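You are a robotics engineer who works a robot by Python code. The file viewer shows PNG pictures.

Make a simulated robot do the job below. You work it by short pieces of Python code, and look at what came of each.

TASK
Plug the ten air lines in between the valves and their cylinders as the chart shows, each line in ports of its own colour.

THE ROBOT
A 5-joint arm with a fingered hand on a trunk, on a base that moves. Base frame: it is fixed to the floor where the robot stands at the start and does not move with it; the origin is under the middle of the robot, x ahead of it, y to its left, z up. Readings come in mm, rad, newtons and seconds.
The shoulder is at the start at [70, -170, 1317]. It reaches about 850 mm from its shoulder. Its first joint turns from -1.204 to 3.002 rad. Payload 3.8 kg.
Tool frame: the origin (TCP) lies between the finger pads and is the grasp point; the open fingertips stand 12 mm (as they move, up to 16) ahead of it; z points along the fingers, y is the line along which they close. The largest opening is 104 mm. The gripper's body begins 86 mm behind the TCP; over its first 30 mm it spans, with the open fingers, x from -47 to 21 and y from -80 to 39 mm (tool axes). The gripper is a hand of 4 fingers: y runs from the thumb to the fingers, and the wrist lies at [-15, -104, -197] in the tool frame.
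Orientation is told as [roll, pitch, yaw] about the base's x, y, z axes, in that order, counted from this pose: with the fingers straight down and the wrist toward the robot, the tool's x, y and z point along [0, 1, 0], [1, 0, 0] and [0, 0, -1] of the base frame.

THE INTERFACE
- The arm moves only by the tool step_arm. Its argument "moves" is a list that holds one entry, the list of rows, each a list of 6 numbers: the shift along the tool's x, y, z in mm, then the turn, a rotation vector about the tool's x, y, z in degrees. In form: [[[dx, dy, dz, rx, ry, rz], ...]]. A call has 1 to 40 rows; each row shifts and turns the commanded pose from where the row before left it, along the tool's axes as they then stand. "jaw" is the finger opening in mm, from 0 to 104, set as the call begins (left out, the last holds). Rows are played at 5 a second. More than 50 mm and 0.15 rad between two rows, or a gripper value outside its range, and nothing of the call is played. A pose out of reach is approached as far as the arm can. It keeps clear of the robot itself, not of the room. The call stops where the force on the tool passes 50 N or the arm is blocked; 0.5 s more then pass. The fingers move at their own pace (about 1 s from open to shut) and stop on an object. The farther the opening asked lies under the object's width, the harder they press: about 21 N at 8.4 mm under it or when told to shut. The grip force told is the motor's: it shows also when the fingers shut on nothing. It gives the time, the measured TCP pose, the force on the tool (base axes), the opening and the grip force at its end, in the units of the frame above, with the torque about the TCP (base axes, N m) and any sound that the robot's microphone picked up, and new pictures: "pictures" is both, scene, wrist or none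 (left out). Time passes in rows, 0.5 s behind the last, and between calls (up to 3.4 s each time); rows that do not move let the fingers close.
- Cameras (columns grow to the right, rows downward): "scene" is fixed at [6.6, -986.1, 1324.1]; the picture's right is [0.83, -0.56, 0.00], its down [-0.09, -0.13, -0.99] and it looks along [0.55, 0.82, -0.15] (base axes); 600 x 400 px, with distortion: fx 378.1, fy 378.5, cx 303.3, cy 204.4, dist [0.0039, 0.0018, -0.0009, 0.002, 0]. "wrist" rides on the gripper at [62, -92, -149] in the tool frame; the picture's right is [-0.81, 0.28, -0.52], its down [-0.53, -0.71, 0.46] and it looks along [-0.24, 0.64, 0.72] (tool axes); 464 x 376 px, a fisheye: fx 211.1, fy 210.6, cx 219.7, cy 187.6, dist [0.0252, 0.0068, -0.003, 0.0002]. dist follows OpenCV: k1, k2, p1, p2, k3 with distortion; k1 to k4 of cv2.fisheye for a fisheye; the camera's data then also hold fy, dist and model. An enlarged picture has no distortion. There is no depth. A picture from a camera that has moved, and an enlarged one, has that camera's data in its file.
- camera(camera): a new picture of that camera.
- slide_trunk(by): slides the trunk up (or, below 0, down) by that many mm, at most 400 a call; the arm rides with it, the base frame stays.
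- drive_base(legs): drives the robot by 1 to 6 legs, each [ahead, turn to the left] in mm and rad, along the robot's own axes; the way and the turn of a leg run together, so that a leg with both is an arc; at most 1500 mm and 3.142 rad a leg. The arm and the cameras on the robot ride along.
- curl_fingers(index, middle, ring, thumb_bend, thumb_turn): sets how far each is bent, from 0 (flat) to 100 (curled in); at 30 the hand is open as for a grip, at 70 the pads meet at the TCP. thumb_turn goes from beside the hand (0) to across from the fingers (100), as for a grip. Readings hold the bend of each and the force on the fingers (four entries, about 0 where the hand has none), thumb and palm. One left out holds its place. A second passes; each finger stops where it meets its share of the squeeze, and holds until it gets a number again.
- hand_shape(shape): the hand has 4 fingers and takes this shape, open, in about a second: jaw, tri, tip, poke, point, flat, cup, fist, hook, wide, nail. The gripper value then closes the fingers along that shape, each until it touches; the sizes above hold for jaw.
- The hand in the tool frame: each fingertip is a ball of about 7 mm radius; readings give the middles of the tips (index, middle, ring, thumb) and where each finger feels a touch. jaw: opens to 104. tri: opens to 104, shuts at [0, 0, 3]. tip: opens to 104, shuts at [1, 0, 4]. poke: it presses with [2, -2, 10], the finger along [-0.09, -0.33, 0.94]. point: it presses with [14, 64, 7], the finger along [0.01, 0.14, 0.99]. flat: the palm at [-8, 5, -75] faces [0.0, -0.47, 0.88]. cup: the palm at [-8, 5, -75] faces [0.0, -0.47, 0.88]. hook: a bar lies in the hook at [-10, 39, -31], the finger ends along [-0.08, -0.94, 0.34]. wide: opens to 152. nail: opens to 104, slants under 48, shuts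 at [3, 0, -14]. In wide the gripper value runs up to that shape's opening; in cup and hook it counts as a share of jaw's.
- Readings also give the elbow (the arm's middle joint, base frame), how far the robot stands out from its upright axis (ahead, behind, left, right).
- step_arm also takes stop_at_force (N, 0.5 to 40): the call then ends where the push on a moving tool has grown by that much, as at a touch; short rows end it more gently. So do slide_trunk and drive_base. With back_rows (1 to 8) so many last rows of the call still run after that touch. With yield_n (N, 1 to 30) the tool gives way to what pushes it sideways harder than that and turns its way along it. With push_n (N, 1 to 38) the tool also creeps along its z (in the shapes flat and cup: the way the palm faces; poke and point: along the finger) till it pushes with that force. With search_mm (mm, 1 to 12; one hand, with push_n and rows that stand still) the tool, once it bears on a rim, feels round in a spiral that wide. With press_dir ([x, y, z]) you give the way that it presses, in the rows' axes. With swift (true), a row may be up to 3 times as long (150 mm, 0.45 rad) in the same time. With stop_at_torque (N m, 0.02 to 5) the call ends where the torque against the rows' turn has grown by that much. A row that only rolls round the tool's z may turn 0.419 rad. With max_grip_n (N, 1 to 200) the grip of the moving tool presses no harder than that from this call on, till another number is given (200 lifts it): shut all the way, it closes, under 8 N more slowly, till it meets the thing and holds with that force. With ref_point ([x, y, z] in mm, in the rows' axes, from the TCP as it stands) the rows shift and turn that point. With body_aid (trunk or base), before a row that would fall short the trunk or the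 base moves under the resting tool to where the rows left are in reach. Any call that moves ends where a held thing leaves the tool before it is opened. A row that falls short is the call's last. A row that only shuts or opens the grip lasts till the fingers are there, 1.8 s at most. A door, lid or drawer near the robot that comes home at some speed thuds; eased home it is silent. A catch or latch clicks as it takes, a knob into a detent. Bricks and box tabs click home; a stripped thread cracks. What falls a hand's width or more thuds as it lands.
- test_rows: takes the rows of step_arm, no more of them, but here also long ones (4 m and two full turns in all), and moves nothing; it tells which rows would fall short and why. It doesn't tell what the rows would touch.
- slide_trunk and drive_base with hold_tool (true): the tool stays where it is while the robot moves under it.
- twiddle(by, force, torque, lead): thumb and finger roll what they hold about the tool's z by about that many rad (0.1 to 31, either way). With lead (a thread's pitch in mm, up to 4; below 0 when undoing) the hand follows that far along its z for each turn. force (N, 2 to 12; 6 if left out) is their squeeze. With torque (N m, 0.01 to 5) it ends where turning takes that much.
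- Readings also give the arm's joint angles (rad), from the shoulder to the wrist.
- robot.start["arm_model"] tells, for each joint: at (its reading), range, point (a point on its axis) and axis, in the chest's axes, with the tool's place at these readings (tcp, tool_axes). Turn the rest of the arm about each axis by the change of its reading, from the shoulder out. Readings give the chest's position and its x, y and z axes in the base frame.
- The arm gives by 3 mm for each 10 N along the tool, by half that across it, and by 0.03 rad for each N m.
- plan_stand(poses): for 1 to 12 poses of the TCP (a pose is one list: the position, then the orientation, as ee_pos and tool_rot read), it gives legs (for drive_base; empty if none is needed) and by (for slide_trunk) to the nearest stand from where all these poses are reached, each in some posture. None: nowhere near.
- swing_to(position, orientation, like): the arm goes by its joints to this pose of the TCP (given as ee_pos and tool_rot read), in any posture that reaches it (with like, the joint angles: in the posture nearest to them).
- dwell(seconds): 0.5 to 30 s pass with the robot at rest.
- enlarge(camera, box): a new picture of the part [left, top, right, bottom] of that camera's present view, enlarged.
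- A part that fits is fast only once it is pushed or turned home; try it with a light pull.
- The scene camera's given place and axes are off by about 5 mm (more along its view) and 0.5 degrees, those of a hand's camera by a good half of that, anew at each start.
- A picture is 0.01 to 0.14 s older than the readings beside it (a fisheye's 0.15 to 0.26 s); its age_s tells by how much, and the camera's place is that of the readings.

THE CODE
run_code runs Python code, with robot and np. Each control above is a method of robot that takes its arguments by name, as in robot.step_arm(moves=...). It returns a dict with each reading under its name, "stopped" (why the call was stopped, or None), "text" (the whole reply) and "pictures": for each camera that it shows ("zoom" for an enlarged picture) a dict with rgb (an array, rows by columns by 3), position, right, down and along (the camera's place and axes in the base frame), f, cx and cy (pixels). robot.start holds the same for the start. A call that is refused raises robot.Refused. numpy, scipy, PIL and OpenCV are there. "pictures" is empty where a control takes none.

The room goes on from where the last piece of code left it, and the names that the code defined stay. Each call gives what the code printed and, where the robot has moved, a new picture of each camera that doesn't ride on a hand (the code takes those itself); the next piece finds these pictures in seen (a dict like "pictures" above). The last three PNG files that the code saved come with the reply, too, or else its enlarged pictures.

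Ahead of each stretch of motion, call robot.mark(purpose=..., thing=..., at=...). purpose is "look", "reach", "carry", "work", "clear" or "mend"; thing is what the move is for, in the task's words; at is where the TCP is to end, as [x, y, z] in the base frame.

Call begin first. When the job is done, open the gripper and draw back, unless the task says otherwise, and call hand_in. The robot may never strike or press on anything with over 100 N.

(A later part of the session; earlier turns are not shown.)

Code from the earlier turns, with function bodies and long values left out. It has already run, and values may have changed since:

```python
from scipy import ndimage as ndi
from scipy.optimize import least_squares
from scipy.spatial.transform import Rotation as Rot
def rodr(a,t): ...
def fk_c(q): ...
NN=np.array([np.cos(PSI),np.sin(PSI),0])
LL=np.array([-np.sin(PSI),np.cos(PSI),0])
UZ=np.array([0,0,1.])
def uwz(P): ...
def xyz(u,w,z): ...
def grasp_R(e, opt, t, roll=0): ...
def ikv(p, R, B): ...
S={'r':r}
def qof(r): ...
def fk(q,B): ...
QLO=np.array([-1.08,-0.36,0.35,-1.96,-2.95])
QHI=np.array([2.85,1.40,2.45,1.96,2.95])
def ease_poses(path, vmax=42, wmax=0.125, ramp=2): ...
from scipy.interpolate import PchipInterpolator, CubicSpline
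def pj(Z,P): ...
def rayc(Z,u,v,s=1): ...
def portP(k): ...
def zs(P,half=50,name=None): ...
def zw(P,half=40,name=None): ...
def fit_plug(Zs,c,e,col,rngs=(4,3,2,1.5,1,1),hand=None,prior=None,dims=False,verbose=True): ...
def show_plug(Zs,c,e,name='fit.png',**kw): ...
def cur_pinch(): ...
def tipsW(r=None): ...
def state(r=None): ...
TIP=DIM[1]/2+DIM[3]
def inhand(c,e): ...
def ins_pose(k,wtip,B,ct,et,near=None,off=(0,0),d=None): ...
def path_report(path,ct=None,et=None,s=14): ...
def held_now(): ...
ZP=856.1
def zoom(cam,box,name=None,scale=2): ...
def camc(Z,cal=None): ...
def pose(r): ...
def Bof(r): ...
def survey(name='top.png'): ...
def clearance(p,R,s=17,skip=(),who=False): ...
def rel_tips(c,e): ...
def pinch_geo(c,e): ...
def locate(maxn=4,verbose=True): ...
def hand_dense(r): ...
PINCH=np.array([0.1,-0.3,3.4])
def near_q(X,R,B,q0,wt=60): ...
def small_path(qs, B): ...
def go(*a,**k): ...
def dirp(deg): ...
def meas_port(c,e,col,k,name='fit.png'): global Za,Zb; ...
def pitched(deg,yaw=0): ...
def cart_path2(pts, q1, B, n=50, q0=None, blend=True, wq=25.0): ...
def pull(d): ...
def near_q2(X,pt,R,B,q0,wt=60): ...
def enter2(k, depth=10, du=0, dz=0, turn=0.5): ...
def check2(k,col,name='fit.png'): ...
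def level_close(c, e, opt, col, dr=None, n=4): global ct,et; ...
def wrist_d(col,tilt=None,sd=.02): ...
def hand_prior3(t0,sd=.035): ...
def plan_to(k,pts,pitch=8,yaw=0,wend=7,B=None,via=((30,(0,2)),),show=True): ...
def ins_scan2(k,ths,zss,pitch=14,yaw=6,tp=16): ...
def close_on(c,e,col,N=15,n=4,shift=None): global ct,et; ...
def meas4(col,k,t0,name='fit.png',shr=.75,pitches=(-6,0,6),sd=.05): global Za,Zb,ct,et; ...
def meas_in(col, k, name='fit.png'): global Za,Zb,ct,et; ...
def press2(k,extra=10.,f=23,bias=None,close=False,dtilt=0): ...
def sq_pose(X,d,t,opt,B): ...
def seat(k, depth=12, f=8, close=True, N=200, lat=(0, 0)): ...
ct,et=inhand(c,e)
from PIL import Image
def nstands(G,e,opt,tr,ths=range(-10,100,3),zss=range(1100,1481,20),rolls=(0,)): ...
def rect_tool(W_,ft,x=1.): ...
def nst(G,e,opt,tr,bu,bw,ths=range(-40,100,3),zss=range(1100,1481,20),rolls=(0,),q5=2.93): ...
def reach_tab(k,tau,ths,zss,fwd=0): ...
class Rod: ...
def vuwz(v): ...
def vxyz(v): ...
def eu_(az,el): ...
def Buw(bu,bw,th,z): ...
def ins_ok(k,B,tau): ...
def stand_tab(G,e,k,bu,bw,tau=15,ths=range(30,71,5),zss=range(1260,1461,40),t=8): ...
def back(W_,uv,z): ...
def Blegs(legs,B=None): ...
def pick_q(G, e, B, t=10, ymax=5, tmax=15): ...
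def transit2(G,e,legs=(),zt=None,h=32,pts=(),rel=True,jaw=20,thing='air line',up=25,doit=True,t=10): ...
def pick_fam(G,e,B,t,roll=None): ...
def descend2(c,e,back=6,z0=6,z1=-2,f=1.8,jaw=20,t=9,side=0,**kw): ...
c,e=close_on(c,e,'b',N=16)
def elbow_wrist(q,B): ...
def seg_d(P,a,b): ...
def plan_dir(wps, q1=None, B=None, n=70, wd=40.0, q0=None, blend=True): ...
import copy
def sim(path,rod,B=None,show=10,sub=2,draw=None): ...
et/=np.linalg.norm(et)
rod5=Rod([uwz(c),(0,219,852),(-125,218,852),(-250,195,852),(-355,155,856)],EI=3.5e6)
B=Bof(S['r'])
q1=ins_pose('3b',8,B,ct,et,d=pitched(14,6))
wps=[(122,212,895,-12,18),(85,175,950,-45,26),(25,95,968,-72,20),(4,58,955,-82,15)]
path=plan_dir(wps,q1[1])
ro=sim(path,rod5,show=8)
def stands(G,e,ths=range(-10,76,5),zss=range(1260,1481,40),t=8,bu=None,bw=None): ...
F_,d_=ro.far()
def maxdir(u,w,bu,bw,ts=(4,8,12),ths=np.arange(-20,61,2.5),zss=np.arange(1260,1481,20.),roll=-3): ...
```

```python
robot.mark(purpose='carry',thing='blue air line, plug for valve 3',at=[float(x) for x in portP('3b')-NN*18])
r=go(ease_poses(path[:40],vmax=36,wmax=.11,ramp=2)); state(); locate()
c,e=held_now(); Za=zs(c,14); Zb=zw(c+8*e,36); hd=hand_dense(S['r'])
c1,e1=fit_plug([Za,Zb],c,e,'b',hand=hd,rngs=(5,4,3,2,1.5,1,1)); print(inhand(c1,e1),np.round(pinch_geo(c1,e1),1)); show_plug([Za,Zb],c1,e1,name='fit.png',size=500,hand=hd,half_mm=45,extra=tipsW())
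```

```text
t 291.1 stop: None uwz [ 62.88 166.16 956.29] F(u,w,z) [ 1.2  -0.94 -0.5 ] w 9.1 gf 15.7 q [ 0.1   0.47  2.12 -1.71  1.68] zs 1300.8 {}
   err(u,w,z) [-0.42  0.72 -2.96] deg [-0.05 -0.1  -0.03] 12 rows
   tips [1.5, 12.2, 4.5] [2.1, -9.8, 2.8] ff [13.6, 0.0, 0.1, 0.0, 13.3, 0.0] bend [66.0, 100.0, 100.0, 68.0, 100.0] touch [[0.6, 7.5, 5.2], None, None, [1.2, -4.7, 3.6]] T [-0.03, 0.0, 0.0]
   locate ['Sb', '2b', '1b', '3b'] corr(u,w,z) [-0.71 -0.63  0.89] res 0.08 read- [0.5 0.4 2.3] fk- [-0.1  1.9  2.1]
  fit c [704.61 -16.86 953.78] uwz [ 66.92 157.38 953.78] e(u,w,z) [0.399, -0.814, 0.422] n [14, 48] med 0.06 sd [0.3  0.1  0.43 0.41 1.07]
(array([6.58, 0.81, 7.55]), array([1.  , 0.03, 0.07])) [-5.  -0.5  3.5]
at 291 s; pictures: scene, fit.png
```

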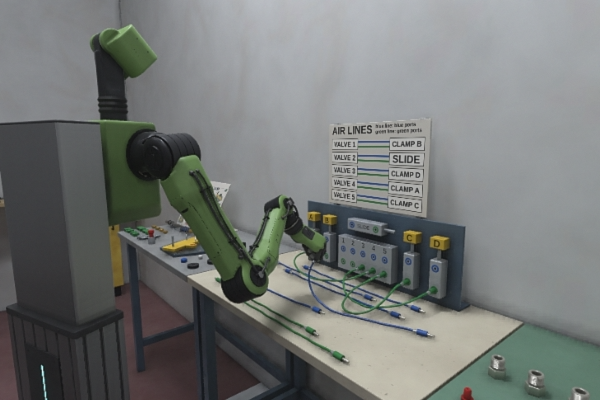

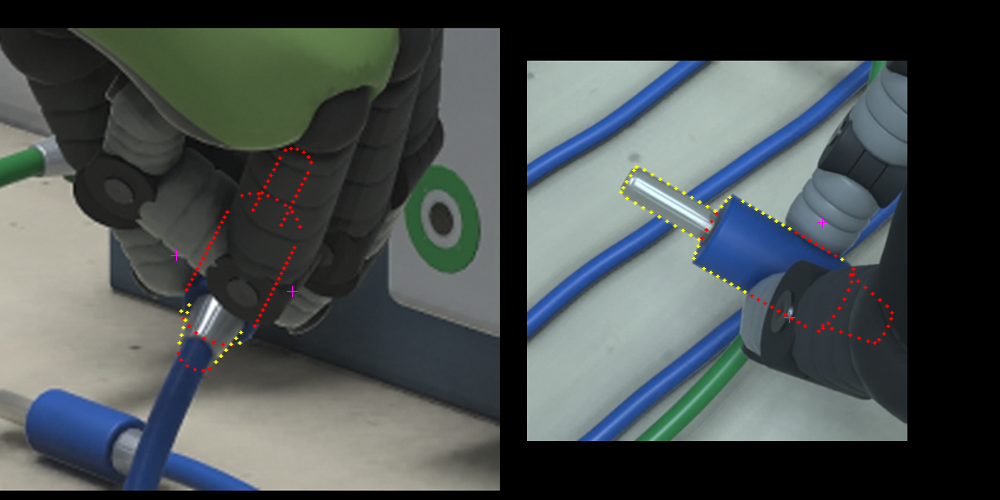

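```python
ct,et=inhand(c1,e1); B=Bof(S['r'])
q1=ins_pose('3b',7,B,ct,et,d=pitched(15,6),off=(0,1.5)); print(np.degrees(q1[0]),q1[1])
path=plan_dir([(25,98,962,-75,21),(2,58,950,-83,16)],q1[1],n=40); path_report(path,ct,et)
r=go(ease_poses(path,vmax=26,wmax=.08,ramp=2)); state(); locate()
c,e=meas4('b','3b',et[2])
```

```text
14.326950703392917 [ 0.54  0.49  1.45 -1.73  1.71]
   end mismatch [ 0. -0. -0. -0. -0.]
[[79, 132, 967], [67, 117, 971], [55, 101, 973], [43, 85, 973], [32, 70, 973], [22, 56, 969], [12, 41, 963], [4, 24, 958]]
min clr wall 34 table 102 plugs 30 tip w min 7 z min 955
t 292.1 stop: stopped in row 4: the held thing left the tool; the commanded pose is now the measured one uwz [ 49.28 144.97 965.54] F(u,w,z) [ 0.89 -0.1   0.1 ] w 0.0 gf 11.3 q [ 0.17  0.49  2.04 -1.74  1.71] zs 1300.8 {}
   err(u,w,z) [ 54.56 100.    13.41] deg [-0.53 -9.97 14.65] 8 rows
   tips [1.9, 5.8, 4.8] [-2.5, -5.5, 4.4] ff [0.1, 0.0, 0.0, 0.0, 0.1, 0.0] bend [70.0, 93.0, 95.0, 70.0, 100.0] touch None T [0.0, -0.01, 0.01]
   locate ['Sb', '2b', '1b', '3b'] corr(u,w,z) [-0.95 -2.99 -4.37] res 0.16 read- [-2.2  1.   5.4] fk- [-2.9  1.   4.1]
     wrist+tilt prior tip [ 59.58 113.52  21.21] [1.   0.02 0.07]
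     start -6 tip [ 60.17 114.12  21.73] score [0.7 7.6]
     start 0 tip [ 60.61 114.8   22.51] score [0.7 6.9]
     start 6 tip [ 60.63 114.37  22.59] score [0.8 8. ]
   et [ 1.   -0.03  0.05] e [ 0.39 -0.81  0.44] off-axis 36.0 s,y,d [-3.3  0.8 -4.9] TIP [ 60.63 114.37  22.59]
at 292 s; pictures: scene, fit.png
```

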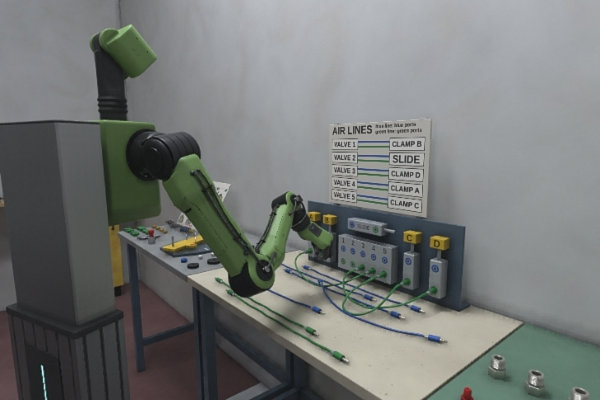

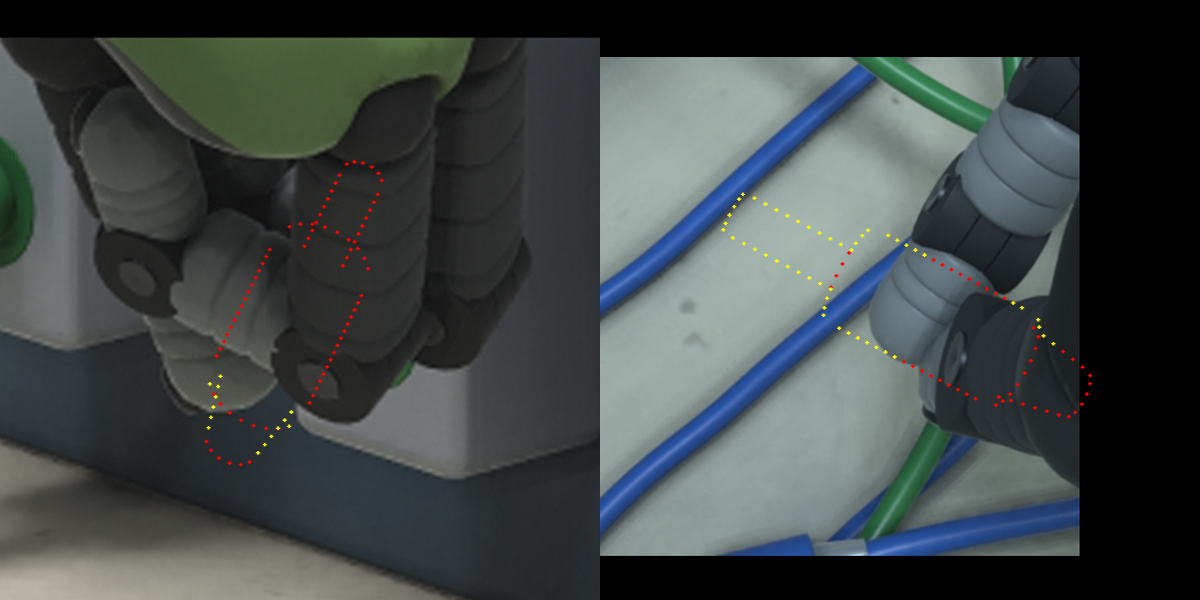

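```python
print(S['r']['text'][:600]); MISH=['L5 left plug fell ~10 cm (tip pinch)']
Zs=survey()
Z=zoom('scene',[290,240,460,353]); Image.fromarray(Z['rgb']).resize((1190,791),Image.LANCZOS).save('sc.png')
```

```text
clock: 292.1
ee_pos: [719.6, -32.7, 966.5]
tool_rot: [0.506, 0.15, -0.977]
contact_force: [0.0, 0.9, 0.1]
torque: [0.0, -0.01, 0.01]
gripper_width: 0.0
grasp_force: 11.3
shape: tip
bend: [70.0, 93.0, 95.0, 70.0, 100.0]
finger forces: [0.1, 0.0, 0.0, 0.0, 0.1, 0.0]
fingertips: [[1.9, 5.8, 4.8], [-8.3, -4.3, -47.8], [-24.7, -6.8, -54.7], [-2.5, -5.5, 4.4]]
joint angles: [0.171, 0.487, 0.0, 2.042, 0.0, -1.744, 1.705]
elbow: [394.1, -185.8, 1008.5]
joints allow a turn about the tool's z of: [0.349, -0.175]
trunk travel left (down, up): [-753.0, 187.0]
robot x, y, heading: [106.5, 34.6, 0.487]
stan
at 292 s; pictures: top.png, sc.png
```

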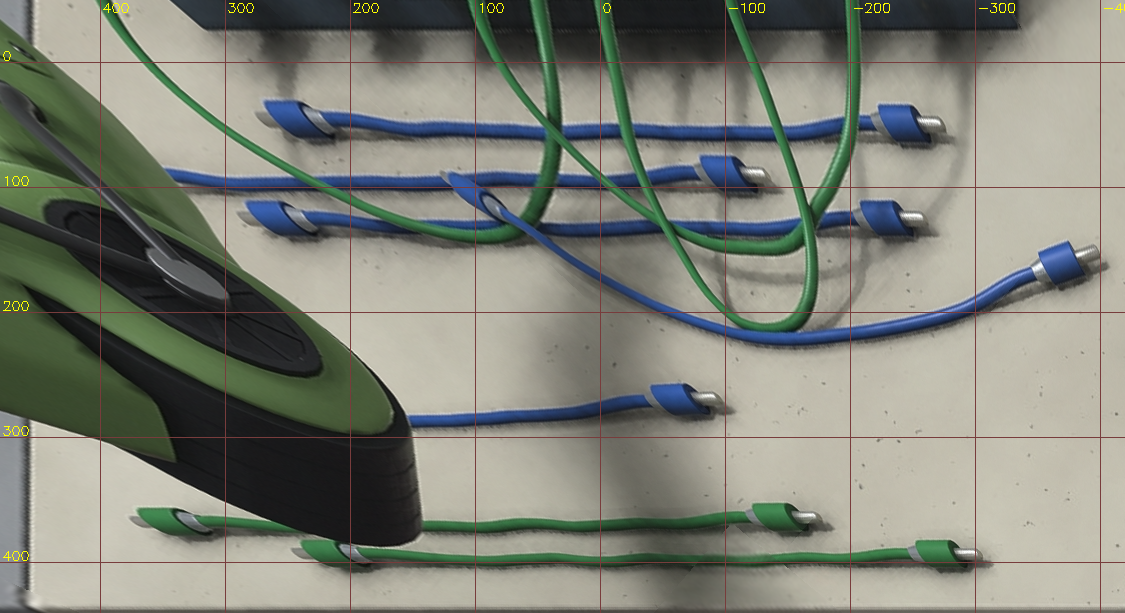

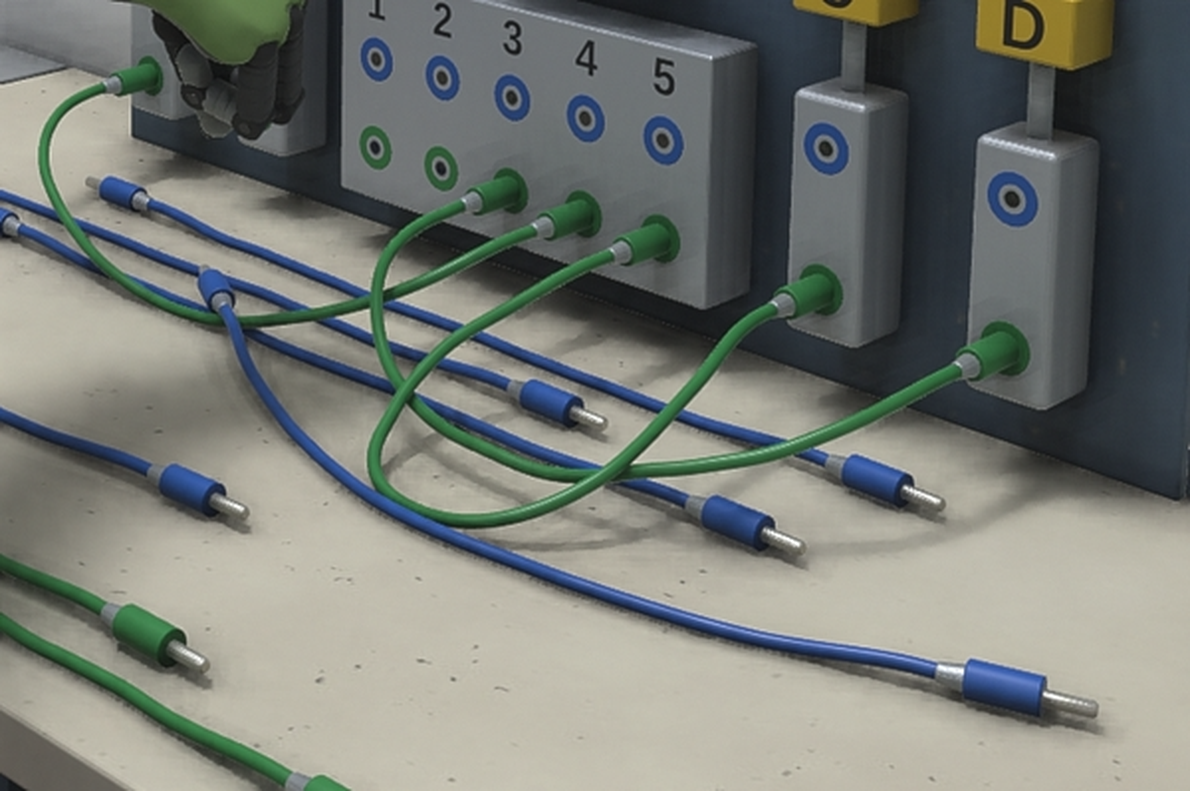

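```python
S['r']['W']=robot.camera(camera='wrist')['pictures']['wrist']; locate()
c0=xyz(92,112,861); e0=vxyz(eu_(-35,-8)); Za=zs(c0); Zb=zw(c0,50); hd=hand_dense(S['r'])
show_plug([Za,Zb],c0,e0,name='fit.png',size=600,hand=hd,half_mm=70)
```

```text
locate ['Sb', '2b', '1b', '3b'] corr(u,w,z) [-0.95 -2.99 -4.37] res 0.16 read- [-2.2  1.   5.4] fk- [-2.9  1.   4.1]
at 292 s; pictures: fit.png
```

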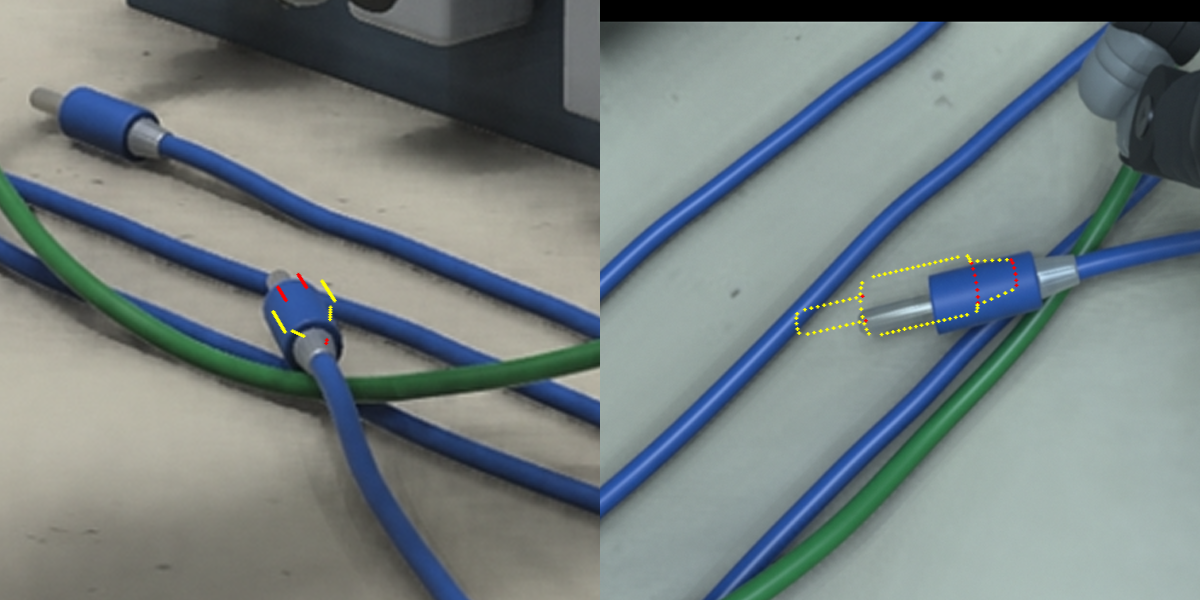

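```python
def crop_pts(Z,c,half_mm,size,xy):
    # pixel of a show_plug crop -> pixel of the picture
    uv=pj(Z,c); o,M=camc(Z); h=np.linalg.norm(pj(Z,c+M[:,0]*half_mm)-uv); return uv+(np.array(xy)/size*2-1)*h
def tri2(Z1_,p1,Z2_,p2):
    A=np.zeros((3,3)); b=np.zeros(3)
    for Z,p in ((Z1_,p1),(Z2_,p2)):
        o,d=rayc(Z,*p); d=d/np.linalg.norm(d); Pm=np.eye(3)-np.outer(d,d); A+=Pm; b+=Pm@o
    return np.linalg.solve(A,b)
A_=tri2(Za,crop_pts(Za,c0,70,600,(277,277)),Zb,crop_pts(Zb,c0,70,600,(266,322))); B_=tri2(Za,crop_pts(Za,c0,70,600,(320,357)),Zb,crop_pts(Zb,c0,70,600,(478,268)))
print(uwz(A_),uwz(B_),np.linalg.norm(A_-B_))
e0=(A_-B_)/np.linalg.norm(A_-B_); c1,e1=fit_plug([Za,Zb],A_-e0*TIP,e0,'b',hand=hd,rngs=(3,2,1.5,1,1)); show_plug([Za,Zb],c1,e1,name='fit.png',size=600,hand=hd,half_mm=70)
```

```text
[100.72 111.16 864.02] [ 58.26 136.94 863.08] 49.68394973307375
  fit c [731.47  -7.86 865.6 ] uwz [ 72.94 129.69 865.6 ] e(u,w,z) [0.855, -0.519, 0.015] n [47, 52] med 0.12 sd [0.18 0.2  0.25 0.23 0.47]
at 292 s; pictures: fit.png
```

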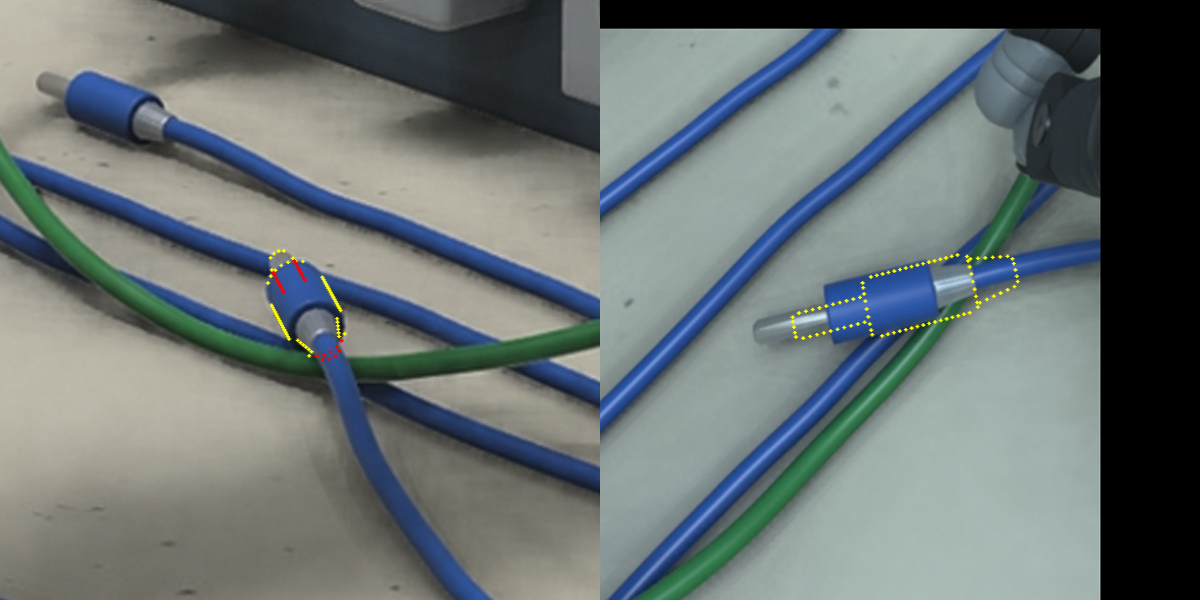

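```python
c1,e1=fit_plug([Za,Zb],c1+9*e1-3*UZ,e1,'b',hand=hd,rngs=(3,2,1.5,1,1)); show_plug([Za,Zb],c1,e1,name='fit.png',size=600,hand=hd,half_mm=70)
print(pick_q(c1-6*e1,e1,Bof(S['r'])))
```

```text
fit c [737.06   0.08 862.22] uwz [ 80.22 123.27 862.22] e(u,w,z) [0.849, -0.529, 0.002] n [48, 78] med 0.07 sd [0.08 0.07 0.15 0.15 0.29]
(np.float64(13.0), np.float64(7.897060382561953), array([ 0.12,  0.39,  1.78, -1.27,  0.95]))
at 292 s; pictures: fit.png
```

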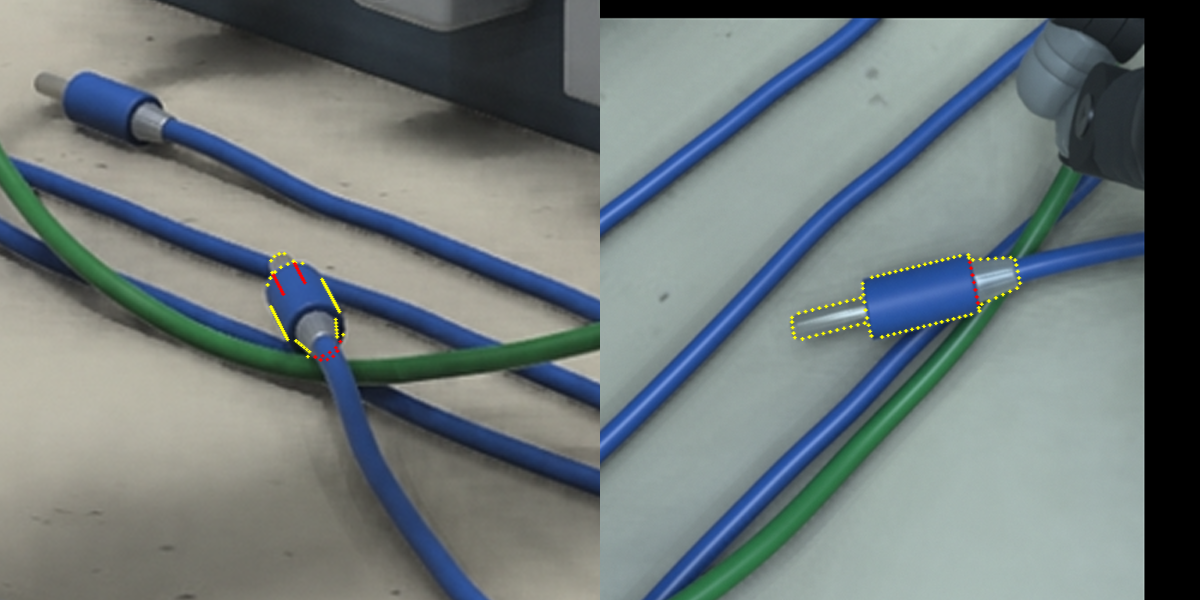

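```python
c,e=c1,e1; B=Bof(S['r']); G=c-6*e
for t_,ro in ((13,3),(13,5),(10,6),(15,2)): print(t_,ro,pick_fam(G,e,B,t_,ro)[0])
y,qp=pick_fam(G,e,B,13,4)[0]; Rp=fk(qp,B)[1]; qh=near_q(G+14*UZ,Rp,B,qp)
path=cart_path2([G+UZ*50-NN*5],qh,B); path_report(path,s=18)
robot.mark(purpose='mend',thing='blue air line, plug for valve 3',at=[float(x) for x in G])
r=go(ease_poses(path,vmax=30,wmax=.12,ramp=2),jaw=18,max_grip_n=200); state(); locate()
Za=zs(c); Zb=zw(c,39); hd=hand_dense(S['r']); c,e=fit_plug([Za,Zb],c,e,'b',hand=hd,rngs=(3,2,1.5,1,1)); show_plug([Za,Zb],c,e,name='fit.png',size=500,hand=hd,half_mm=55,extra=tipsW()); print(rel_tips(c,e).round(1).tolist())
```

```text
13 3 (np.float64(-0.2904555194913205), array([ 0.18,  0.38,  1.74, -1.41,  1.05]))
13 5 (np.float64(-3.4811692653630977), array([ 0.2 ,  0.37,  1.72, -1.46,  1.09]))
10 6 (np.float64(-1.883561436420228), array([ 0.24,  0.36,  1.69, -1.5 ,  1.03]))
15 2 (np.float64(-0.6769119410191258), array([ 0.16,  0.38,  1.75, -1.37,  1.09]))
min clr wall 90 table 33 plugs 73
t 294.2 stop: None uwz [ 75.71 130.14 881.27] F(u,w,z) [-0.73 -0.22 -0.1 ] w 16.0 gf 0.1 q [ 0.21  0.38  1.76 -1.48  1.07] zs 1300.8 {}
   err(u,w,z) [1.58 3.64 1.79] deg [-0.04  0.28  0.08] 8 rows
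   tips [1.2, 16.2, 4.2] [-0.3, -16.9, 3.0] ff [0.0, 0.1, 0.1, 0.0, 0.0, 0.0] bend [62.0, 93.0, 95.0, 63.0, 100.0] touch None T [-0.01, 0.01, -0.02]
   locate ['1b', 'Bb', '1g', '2b'] corr(u,w,z) [-1.03 -0.03  1.14] res 0.1 read- [ 2.1  1.4 -0.1] fk- [1.3 2.3 1.3]
  fit c [737.19   0.17 862.27] uwz [ 80.29 123.14 862.27] e(u,w,z) [0.845, -0.534, -0.009] n [49, 69] med 0.08 sd [0.09 0.09 0.14 0.18 0.32]
[[-7.1, -12.9, 15.1], [-7.9, 20.1, 18.2]]
at 294 s; pictures: scene, fit.png
```

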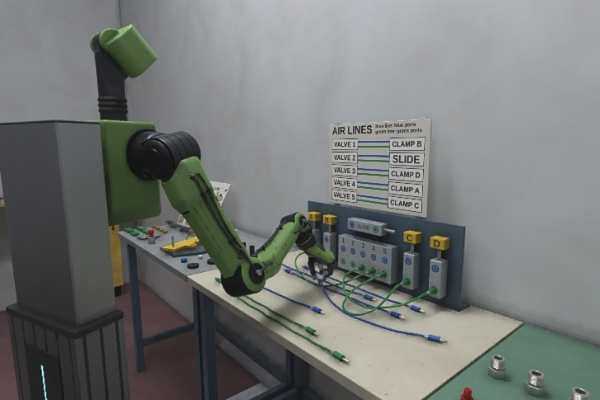

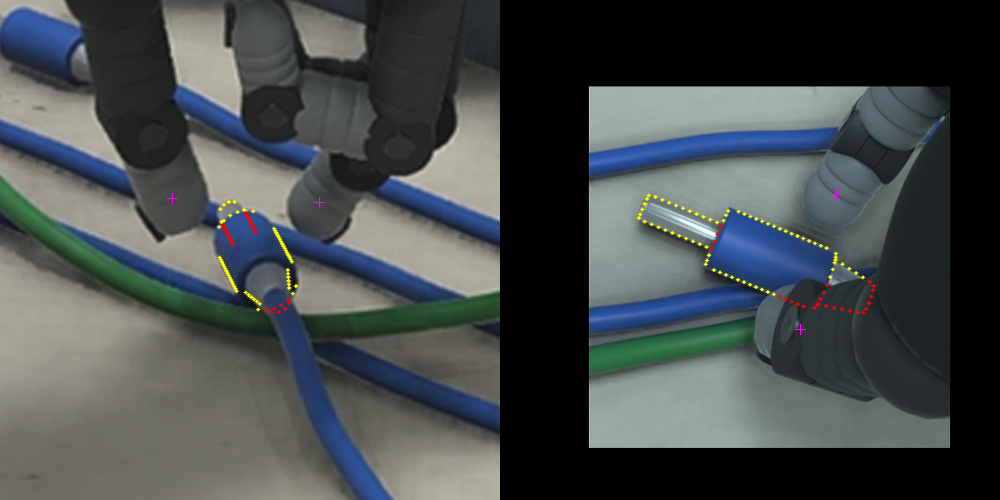

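```python
def to_rel(c,e,s=-5.,y=0.,z=0.,f=2.5,via=True,**kw):
    # put the middle between the tips at (s,y,z) in the plug's frame
    B=Bof(S['r']); R=pose(S['r'])[1]; m=np.array(S['r']['fingertips'])[[0,3]].mean(0); a=np.cross(UZ,e); a/=np.linalg.norm(a); b=np.cross(e,a); X=c+e*s+a*y+b*z; X0=tipsW().mean(0); q=qof(S['r']); qs=[]
    h=(X0-X)@b; n=max(1,int(np.ceil(abs(h)/3.5)))
    for i in range(n):
        f1=(i+1)/n; f2=min(1,f1*2.2); d=X-X0; q=near_q2(X0+(d-b*(d@b))*f2+b*(d@b)*f1,m,R,B,q); qs.append(q)
    r=go(small_path(qs,B),stop_at_force=f,**kw); state(); locate(); return r
def meas_free(c,e,col,half=55,rngs=(3,2,1.5,1,1),prior=None):
    global Za,Zb
    Za=zs(c); Zb=zw(c,39); hd=hand_dense(S['r']); c,e=fit_plug([Za,Zb],c,e,col,hand=hd,rngs=rngs,prior=prior); show_plug([Za,Zb],c,e,name='fit.png',size=500,hand=hd,half_mm=half,extra=tipsW()); print('   tips',rel_tips(c,e).round(1).tolist()); return c,e
r=to_rel(c,e,-5,0,-.3); c,e=meas_free(c,e,'b')
```

```text
t 296.3 stop: None uwz [ 74.89 123.72 864.31] F(u,w,z) [ 0.13  0.29 -0.2 ] w 16.0 gf 0.1 q [ 0.2   0.37  1.71 -1.42  1.07] zs 1300.8 {}
   err(u,w,z) [ 0.19 -2.27 -1.08] deg [-0.02 -0.3   0.1 ] 5 rows
   tips [1.2, 16.2, 4.2] [-0.3, -16.9, 3.0] ff [0.1, 0.1, 0.0, 0.0, 0.1, 0.0] bend [62.0, 93.0, 95.0, 63.0, 100.0] touch None T [-0.01, 0.0, 0.01]
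   locate ['1b', 'Bb', '1g', '2b'] corr(u,w,z) [-1.64  0.93  0.7 ] res 0.07 read- [0.6 2.4 0.9] fk- [0.3 2.9 2.1]
  fit c [737.22   0.07 862.3 ] uwz [ 80.19 123.11 862.3 ] e(u,w,z) [0.844, -0.536, -0.01] n [36, 64] med 0.09 sd [0.1  0.11 0.15 0.18 0.32]
   tips [[-5.1, -18.2, -2.4], [-6.0, 14.8, 0.9]]
at 296 s; pictures: scene, fit.png
```

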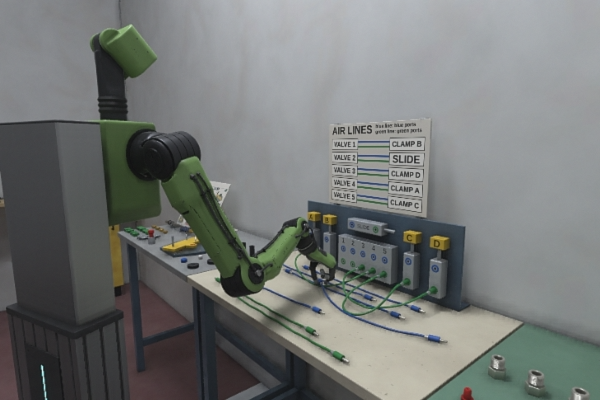

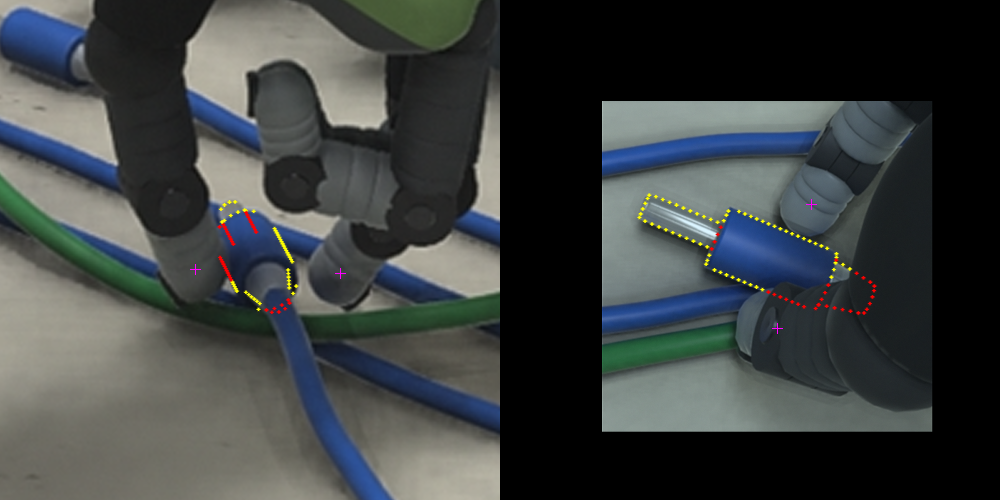

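```python
r=go([pose(S['r'])]*4,jaw=0,max_grip_n=18); state(); locate(); c,e=meas_free(c,e,'b',rngs=(4,3,2,1.5,1,1)); ct,et=inhand(c,e); print(ct,et,np.round(pinch_geo(c,e),1))
```

```text
t 298.1 stop: None uwz [ 75.   123.7  864.51] F(u,w,z) [0.77 0.62 0.2 ] w 6.4 gf 18.5 q [ 0.2   0.37  1.71 -1.42  1.07] zs 1300.7 {}
   err(u,w,z) [ 1.78 -1.14 -0.46] deg [ 0.01 -0.05  0.05] 4 rows
   tips [1.2, 10.3, 4.7] [-0.5, -12.2, 2.0] ff [17.6, 0.0, 0.1, 0.0, 17.9, 0.0] bend [67.0, 100.0, 100.0, 66.0, 100.0] touch [[1.3, 6.4, 4.7], None, None, [0.4, -7.6, 3.5]] T [0.03, 0.0, 0.01]
   locate ['1b', 'Bb', '1g', '2b'] corr(u,w,z) [-1.64  0.87  1.13] res 0.08 read- [0.5 2.5 0.6] fk- [0.1 2.8 1.3]
  fit c [737.54  -0.01 861.75] uwz [ 80.08 122.8  861.75] e(u,w,z) [0.845, -0.534, -0.037] n [21, 57] med 0.08 sd [0.17 0.16 0.35 0.45 0.84]
   tips [[-4.8, -12.0, -1.4], [-6.6, 10.3, 2.5]]
[ 5.65 -1.89  5.42] [ 0.97 -0.02  0.26] [-5.7 -0.8  0.6]
at 298 s; pictures: scene, fit.png
```

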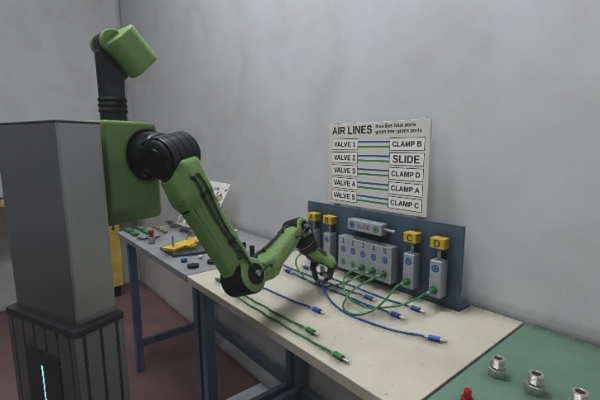

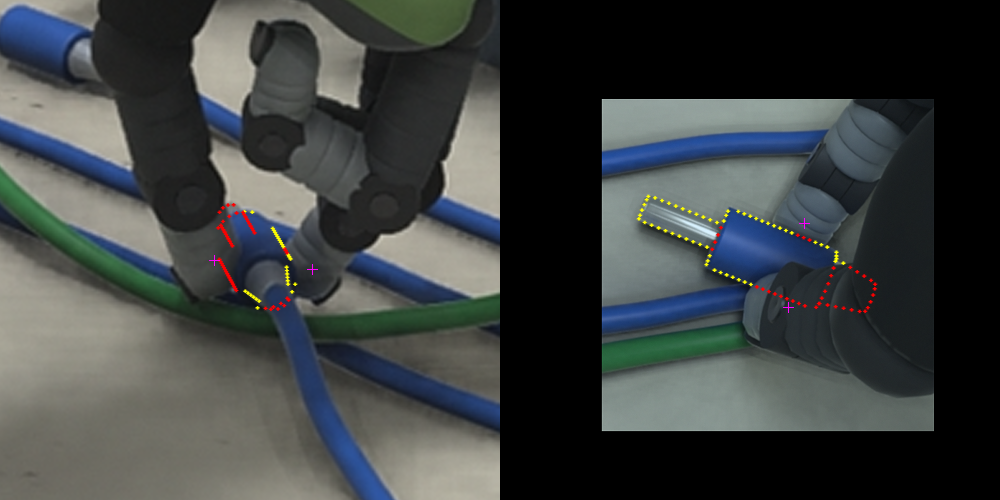

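```python
B=Bof(S['r']); q1=ins_pose('3b',7,B,ct,et,d=pitched(6,2),off=(0,.5)); print(np.degrees(q1[0]),q1[1])
path=plan_dir([(72,120,900,-40,16),(35,95,950,-65,18),(4,60,952,-84,9)],q1[1],n=50); path_report(path,ct,et)
robot.mark(purpose='carry',thing='blue air line, plug for valve 3',at=[float(x) for x in portP('3b')-NN*18])
r=go(ease_poses(path,vmax=28,wmax=.09,ramp=2)); state(); locate()
if r['stopped'] is None: c,e=meas4('b','3b',et[2])
```

```text
16.794544393948783 [ 0.56  0.48  1.43 -1.78  1.86]
   end mismatch [ 0. -0. -0. -0. -0.]
[[106, 106, 861], [102, 104, 885], [95, 101, 907], [83, 94, 929], [66, 82, 949], [48, 69, 959], [29, 54, 959], [11, 36, 957], [1, 12, 955]]
min clr wall 36 table 19 plugs 30 tip w min 7 z min 861
t 301.7 stop: None uwz [ -1.54  44.24 954.  ] F(u,w,z) [ 1.12  0.08 -0.2 ] w 6.5 gf 18.2 q [ 0.56  0.48  1.43 -1.78  1.86] zs 1300.7 {}
   err(u,w,z) [ 2.66 -0.31  0.67] deg [ 0.12 -0.06 -0.03] 16 rows
   tips [1.2, 10.3, 4.7] [-0.5, -12.2, 2.0] ff [18.1, 0.0, 0.1, 0.0, 18.0, 0.1] bend [67.0, 100.0, 100.0, 66.0, 100.0] touch [[0.6, 5.8, 4.8], None, None, [-0.1, -8.5, 4.0]] T [0.02, 0.01, -0.02]
   locate ['Sb', 'Sg', '3b', '4b'] corr(u,w,z) [-1.68 -0.19  0.52] res 0.07 read- [3.2 1.3 0.9] fk- [1.2 2.5 1.9]
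     wrist+tilt prior tip [ 0.26  6.3  -0.29] [ 0.96 -0.02  0.28]
     start -6 tip [ 0.24  6.27 -0.29] score [ 3.4 43.3]
     start 0 tip [ 0.28  6.28 -0.19] score [ 3.4 43.6]
     start 6 tip [ 0.27  6.29 -0.15] score [ 2.8 43.3]
   et [ 0.96 -0.02  0.27] e [ 0.04 -0.99  0.09] off-axis 5.7 s,y,d [-5.7  0.4  1.9] TIP [ 0.28  6.28 -0.19]
at 302 s; pictures: scene, fit.png
```

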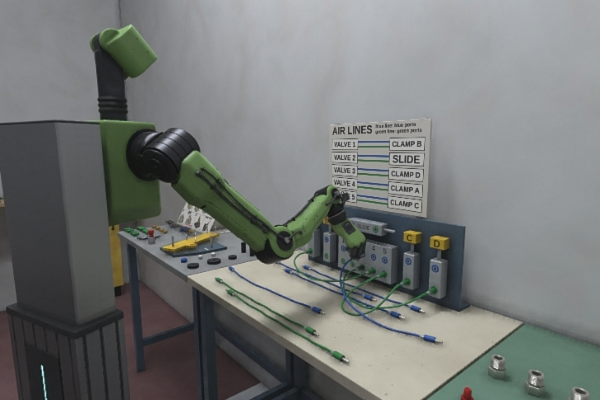

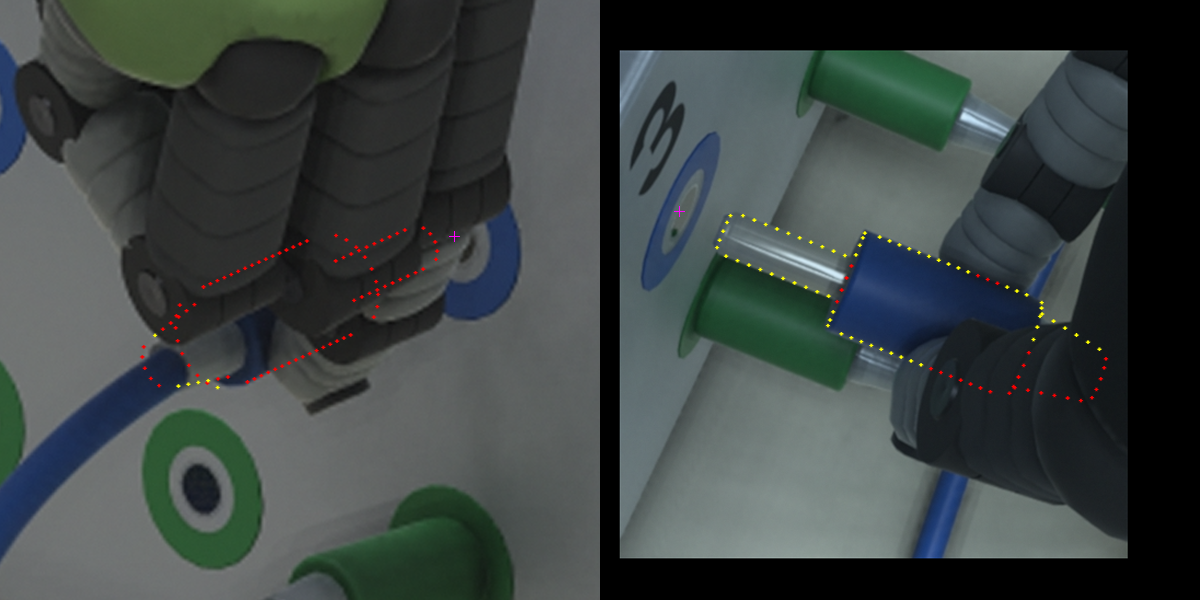

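```python
robot.mark(purpose='work',thing='blue plug into valve 3',at=[float(x) for x in portP('3b')-NN*18])
r=go(enter2('3b',depth=11,turn=.8),stop_at_force=5); state(); locate(); c,e=meas_port(*held_now(),'b','3b'); ct,et=inhand(c,e); print(et,np.round(pinch_geo(c,e),1))
```

```text
end q [ 0.68  0.47  1.25 -1.79  1.82] clr [ 18. 106.  32.] (6, 1, 0) hand tilt 16.8
t 304.0 stop: stopped in row 6: the force on the tool changed by as much as was asked; the commanded pose now lies on the row's line, as far along as the tool got uwz [ -0.53  32.47 954.58] F(u,w,z) [-1.04  2.43 -0.4 ] w 6.4 gf 17.8 q [ 0.67  0.47  1.27 -1.8   1.82] zs 1300.8 {}
   err(u,w,z) [ 1.58  5.74 -3.49] deg [-0.28  0.41 -0.07] 6 rows
   tips [1.2, 10.3, 4.7] [1.1, -12.8, 2.1] ff [17.6, 0.0, 0.0, 0.0, 16.7, 0.1] bend [67.0, 100.0, 100.0, 66.0, 100.0] touch [[1.2, 7.1, 5.0], None, None, [-0.4, -8.2, 4.0]] T [-0.02, 0.0, -0.01]
   locate [] corr(u,w,z) [-0.43 -1.93  2.36] res None read- [ 1.6 -0.6  1.2] fk- [0.4 0.4 1.2]
  fit c [844.6  -67.36 951.95] uwz [  1.43  23.73 951.95] e(u,w,z) [0.015, -0.997, 0.07] n [8, 33] med 0.1 sd [0.13 0.12 0.27 0.29 0.51]
   depth 6.9 off-axis 4.1 tips [[-4.7, -10.8, -1.9], [-4.4, 10.4, 7.8]]
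[ 0.97 -0.04  0.22] [-4.5  0.7  2.8]
at 304 s; pictures: scene, fit.png
```

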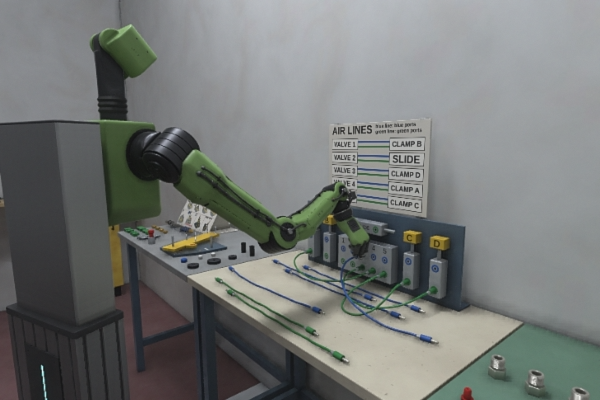

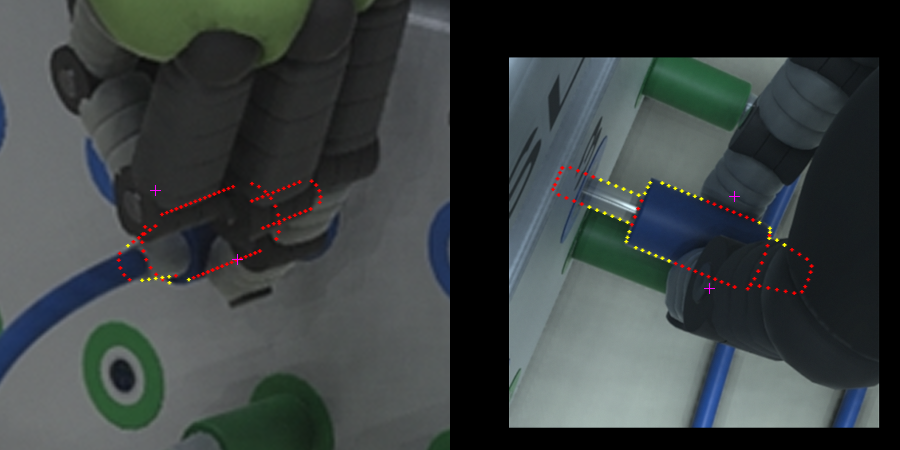

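```python
r=press2('3b',extra=9,bias=0.3); print(r.get('heard'))
```

```text
end q [ 0.74  0.46  1.14 -1.73  1.8 ] clr [  9. 107.  32.] (6, 1, 0) hand tilt 16.5
t 305.7 stop: None uwz [ -1.34  16.88 957.51] F(u,w,z) [-0.12 18.12  0.6 ] w 5.4 gf 21.2 q [ 0.74  0.46  1.15 -1.74  1.8 ] zs 1300.2 {}
   err(u,w,z) [ 1.    6.77 -0.99] deg [-0.15  0.37 -0.12] 6 rows
   tips [1.2, 10.3, 4.7] [-6.4, -11.9, 1.5] ff [19.9, 0.0, 0.0, 0.0, 20.5, 0.1] bend [66.0, 100.0, 100.0, 66.0, 100.0] touch [[0.8, 6.4, 4.4], None, None, [-5.6, -6.7, 3.1]] T [0.0, 0.12, -0.14]
None
at 306 s; pictures: scene
```

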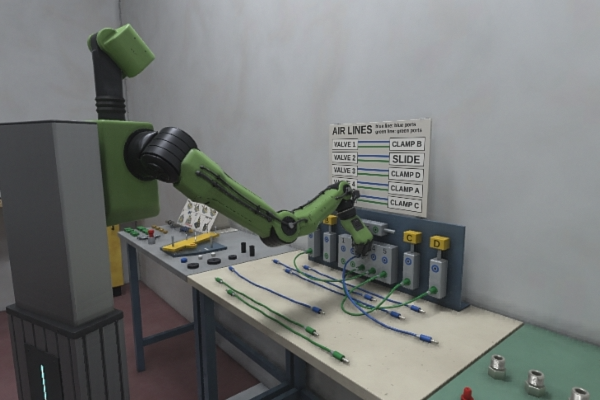

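```python
print(S['r']['text'][-400:]); locate(); c,e=meas_port(portP('3b')-16*NN,NN,'b','3b'); print(inhand(c,e),np.round(pinch_geo(c,e),1))
```

```text
ngles: [0.738, 0.461, 0.0, 1.15, 0.0, -1.744, 1.801]
elbow: [518.2, -111.5, 1095.5]
joints allow a turn about the tool's z of: [0.349, -0.175]
trunk travel left (down, up): [-753.0, 187.0]
robot x, y, heading: [106.4, 34.6, 0.487]
stands out: [660.0, 272.0, 309.0, 502.0]
chest position: [101.2, 32.6, 1300.2]
chest axes: [[0.8829, 0.4695, 0.003], [-0.4695, 0.8829, -0.0011], [-0.0031, -0.0005, 1.0]]
   locate [] corr(u,w,z) [-0.83 -0.53  0.96] res None read- [ 1.3 -0.8  2.7] fk- [-0.6  0.  -1.8]
  fit c [852.69 -67.56 952.3 ] uwz [  0.35  15.72 952.3 ] e(u,w,z) [0.037, -0.999, 0.002] n [18, 23] med 0.09 sd [0.15 0.08 0.22 0.28 0.69]
   depth 15.0 off-axis 2.1 tips [[1.4, -10.9, -1.2], [-5.9, 10.0, 7.1]]
(array([-1.26, -0.31,  6.57]), array([ 0.96, -0.04,  0.29])) [-2.3  0.6  2.9]
at 306 s; pictures: fit.png
```

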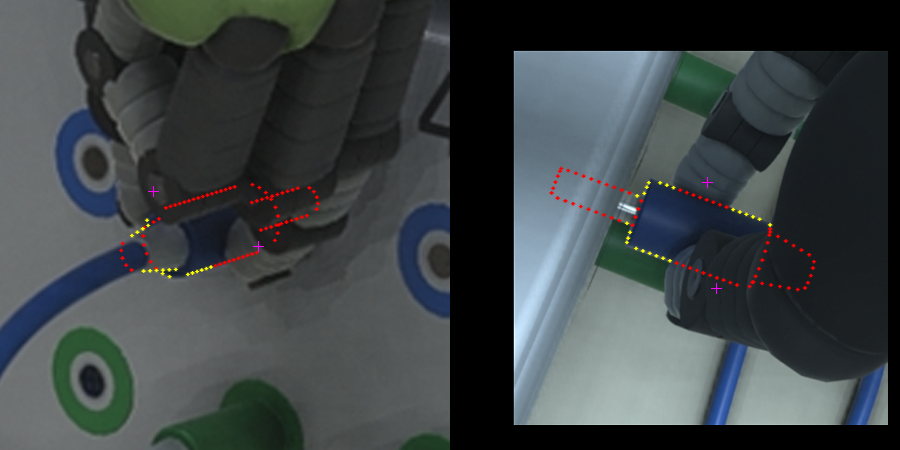

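```python
def push_more(d,f=12,n=2,lat=(0,0)):
    B=Bof(S['r']); p,R=S['cmd']; q=qof(S['r']); X=cur_pinch(); R=pose(S['r'])[1]; lag=max((p-pose(S['r'])[0])@NN,0); qs=[]
    for i in range(n): q=near_q(X+NN*d*(i+1)/n+(lat[0]*LL+lat[1]*UZ)*(i+1)/n,R,B,q); qs.append(q)
    ps=small_path(qs,B); print('   lag',round(lag,1),'clr',np.round(clearance(*ps[-1],10))); r=go(ps,stop_at_force=f,max_grip_n=200); state(); print(r.get('heard')); return r
r=push_more(4.5)
```

```text
   lag 6.2 clr [  4. 106.  32.]
t 306.6 stop: None uwz [ -2.3   15.26 958.87] F(u,w,z) [ 0.69 20.04  1.3 ] w 5.1 gf 20.7 q [ 0.74  0.46  1.14 -1.73  1.8 ] zs 1300.1 {}
   err(u,w,z) [-0.12  3.41  0.41] deg [-0.02 -0.06 -0.14] 2 rows
   tips [1.2, 10.3, 4.7] [-8.8, -12.4, 2.8] ff [19.5, 0.0, 0.0, 0.0, 20.3, 0.1] bend [66.0, 100.0, 100.0, 66.0, 100.0] touch [[-0.1, 7.2, 6.0], None, None, [-8.8, -6.5, 3.0]] T [-0.03, 0.16, -0.15]
None
at 307 s; pictures: scene
```

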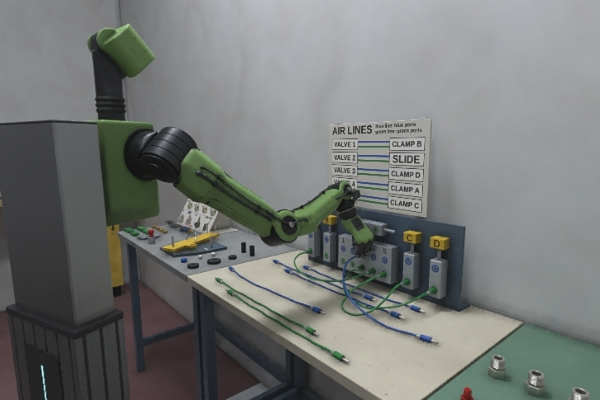

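```python
def push_more(d,f=12,n=2,lat=(0,0),yaw=0):
    B=Bof(S['r']); q=qof(S['r']); X=cur_pinch(); R=pose(S['r'])[1]; qs=[]
    for i in range(n): q=near_q(X+NN*d*(i+1)/n+(lat[0]*LL+lat[1]*UZ)*(i+1)/n,rodr(UZ,np.radians(yaw)*(i+1)/n)@R,B,q); qs.append(q)
    ps=small_path(qs,B); print('   clr',np.round(clearance(*ps[-1],10))); r=go(ps,stop_at_force=f,max_grip_n=200); state(); print(r.get('heard')); return r
r=push_more(1.5,lat=(3.5,0),yaw=-2,n=3)
```

```text
clr [  5. 106.  32.]
t 307.8 stop: None uwz [ -1.02   9.73 959.3 ] F(u,w,z) [-5.76 12.6  -0.6 ] w 5.0 gf 21.3 q [ 0.76  0.46  1.12 -1.73  1.83] zs 1300.9 {'heard': 'snap'}
   err(u,w,z) [-2.22 -4.07  0.45] deg [-0.04 -0.07 -0.04] 3 rows
   tips [1.2, 10.3, 4.7] [-7.8, -10.5, 0.8] ff [21.5, 0.1, 0.0, 0.1, 16.5, 0.0] bend [66.0, 100.0, 100.0, 66.0, 100.0] touch [[0.3, 6.4, 5.8], None, None, [-7.7, -6.0, 3.6]] T [-0.03, 0.09, -0.11]
snap
at 308 s; pictures: scene
```

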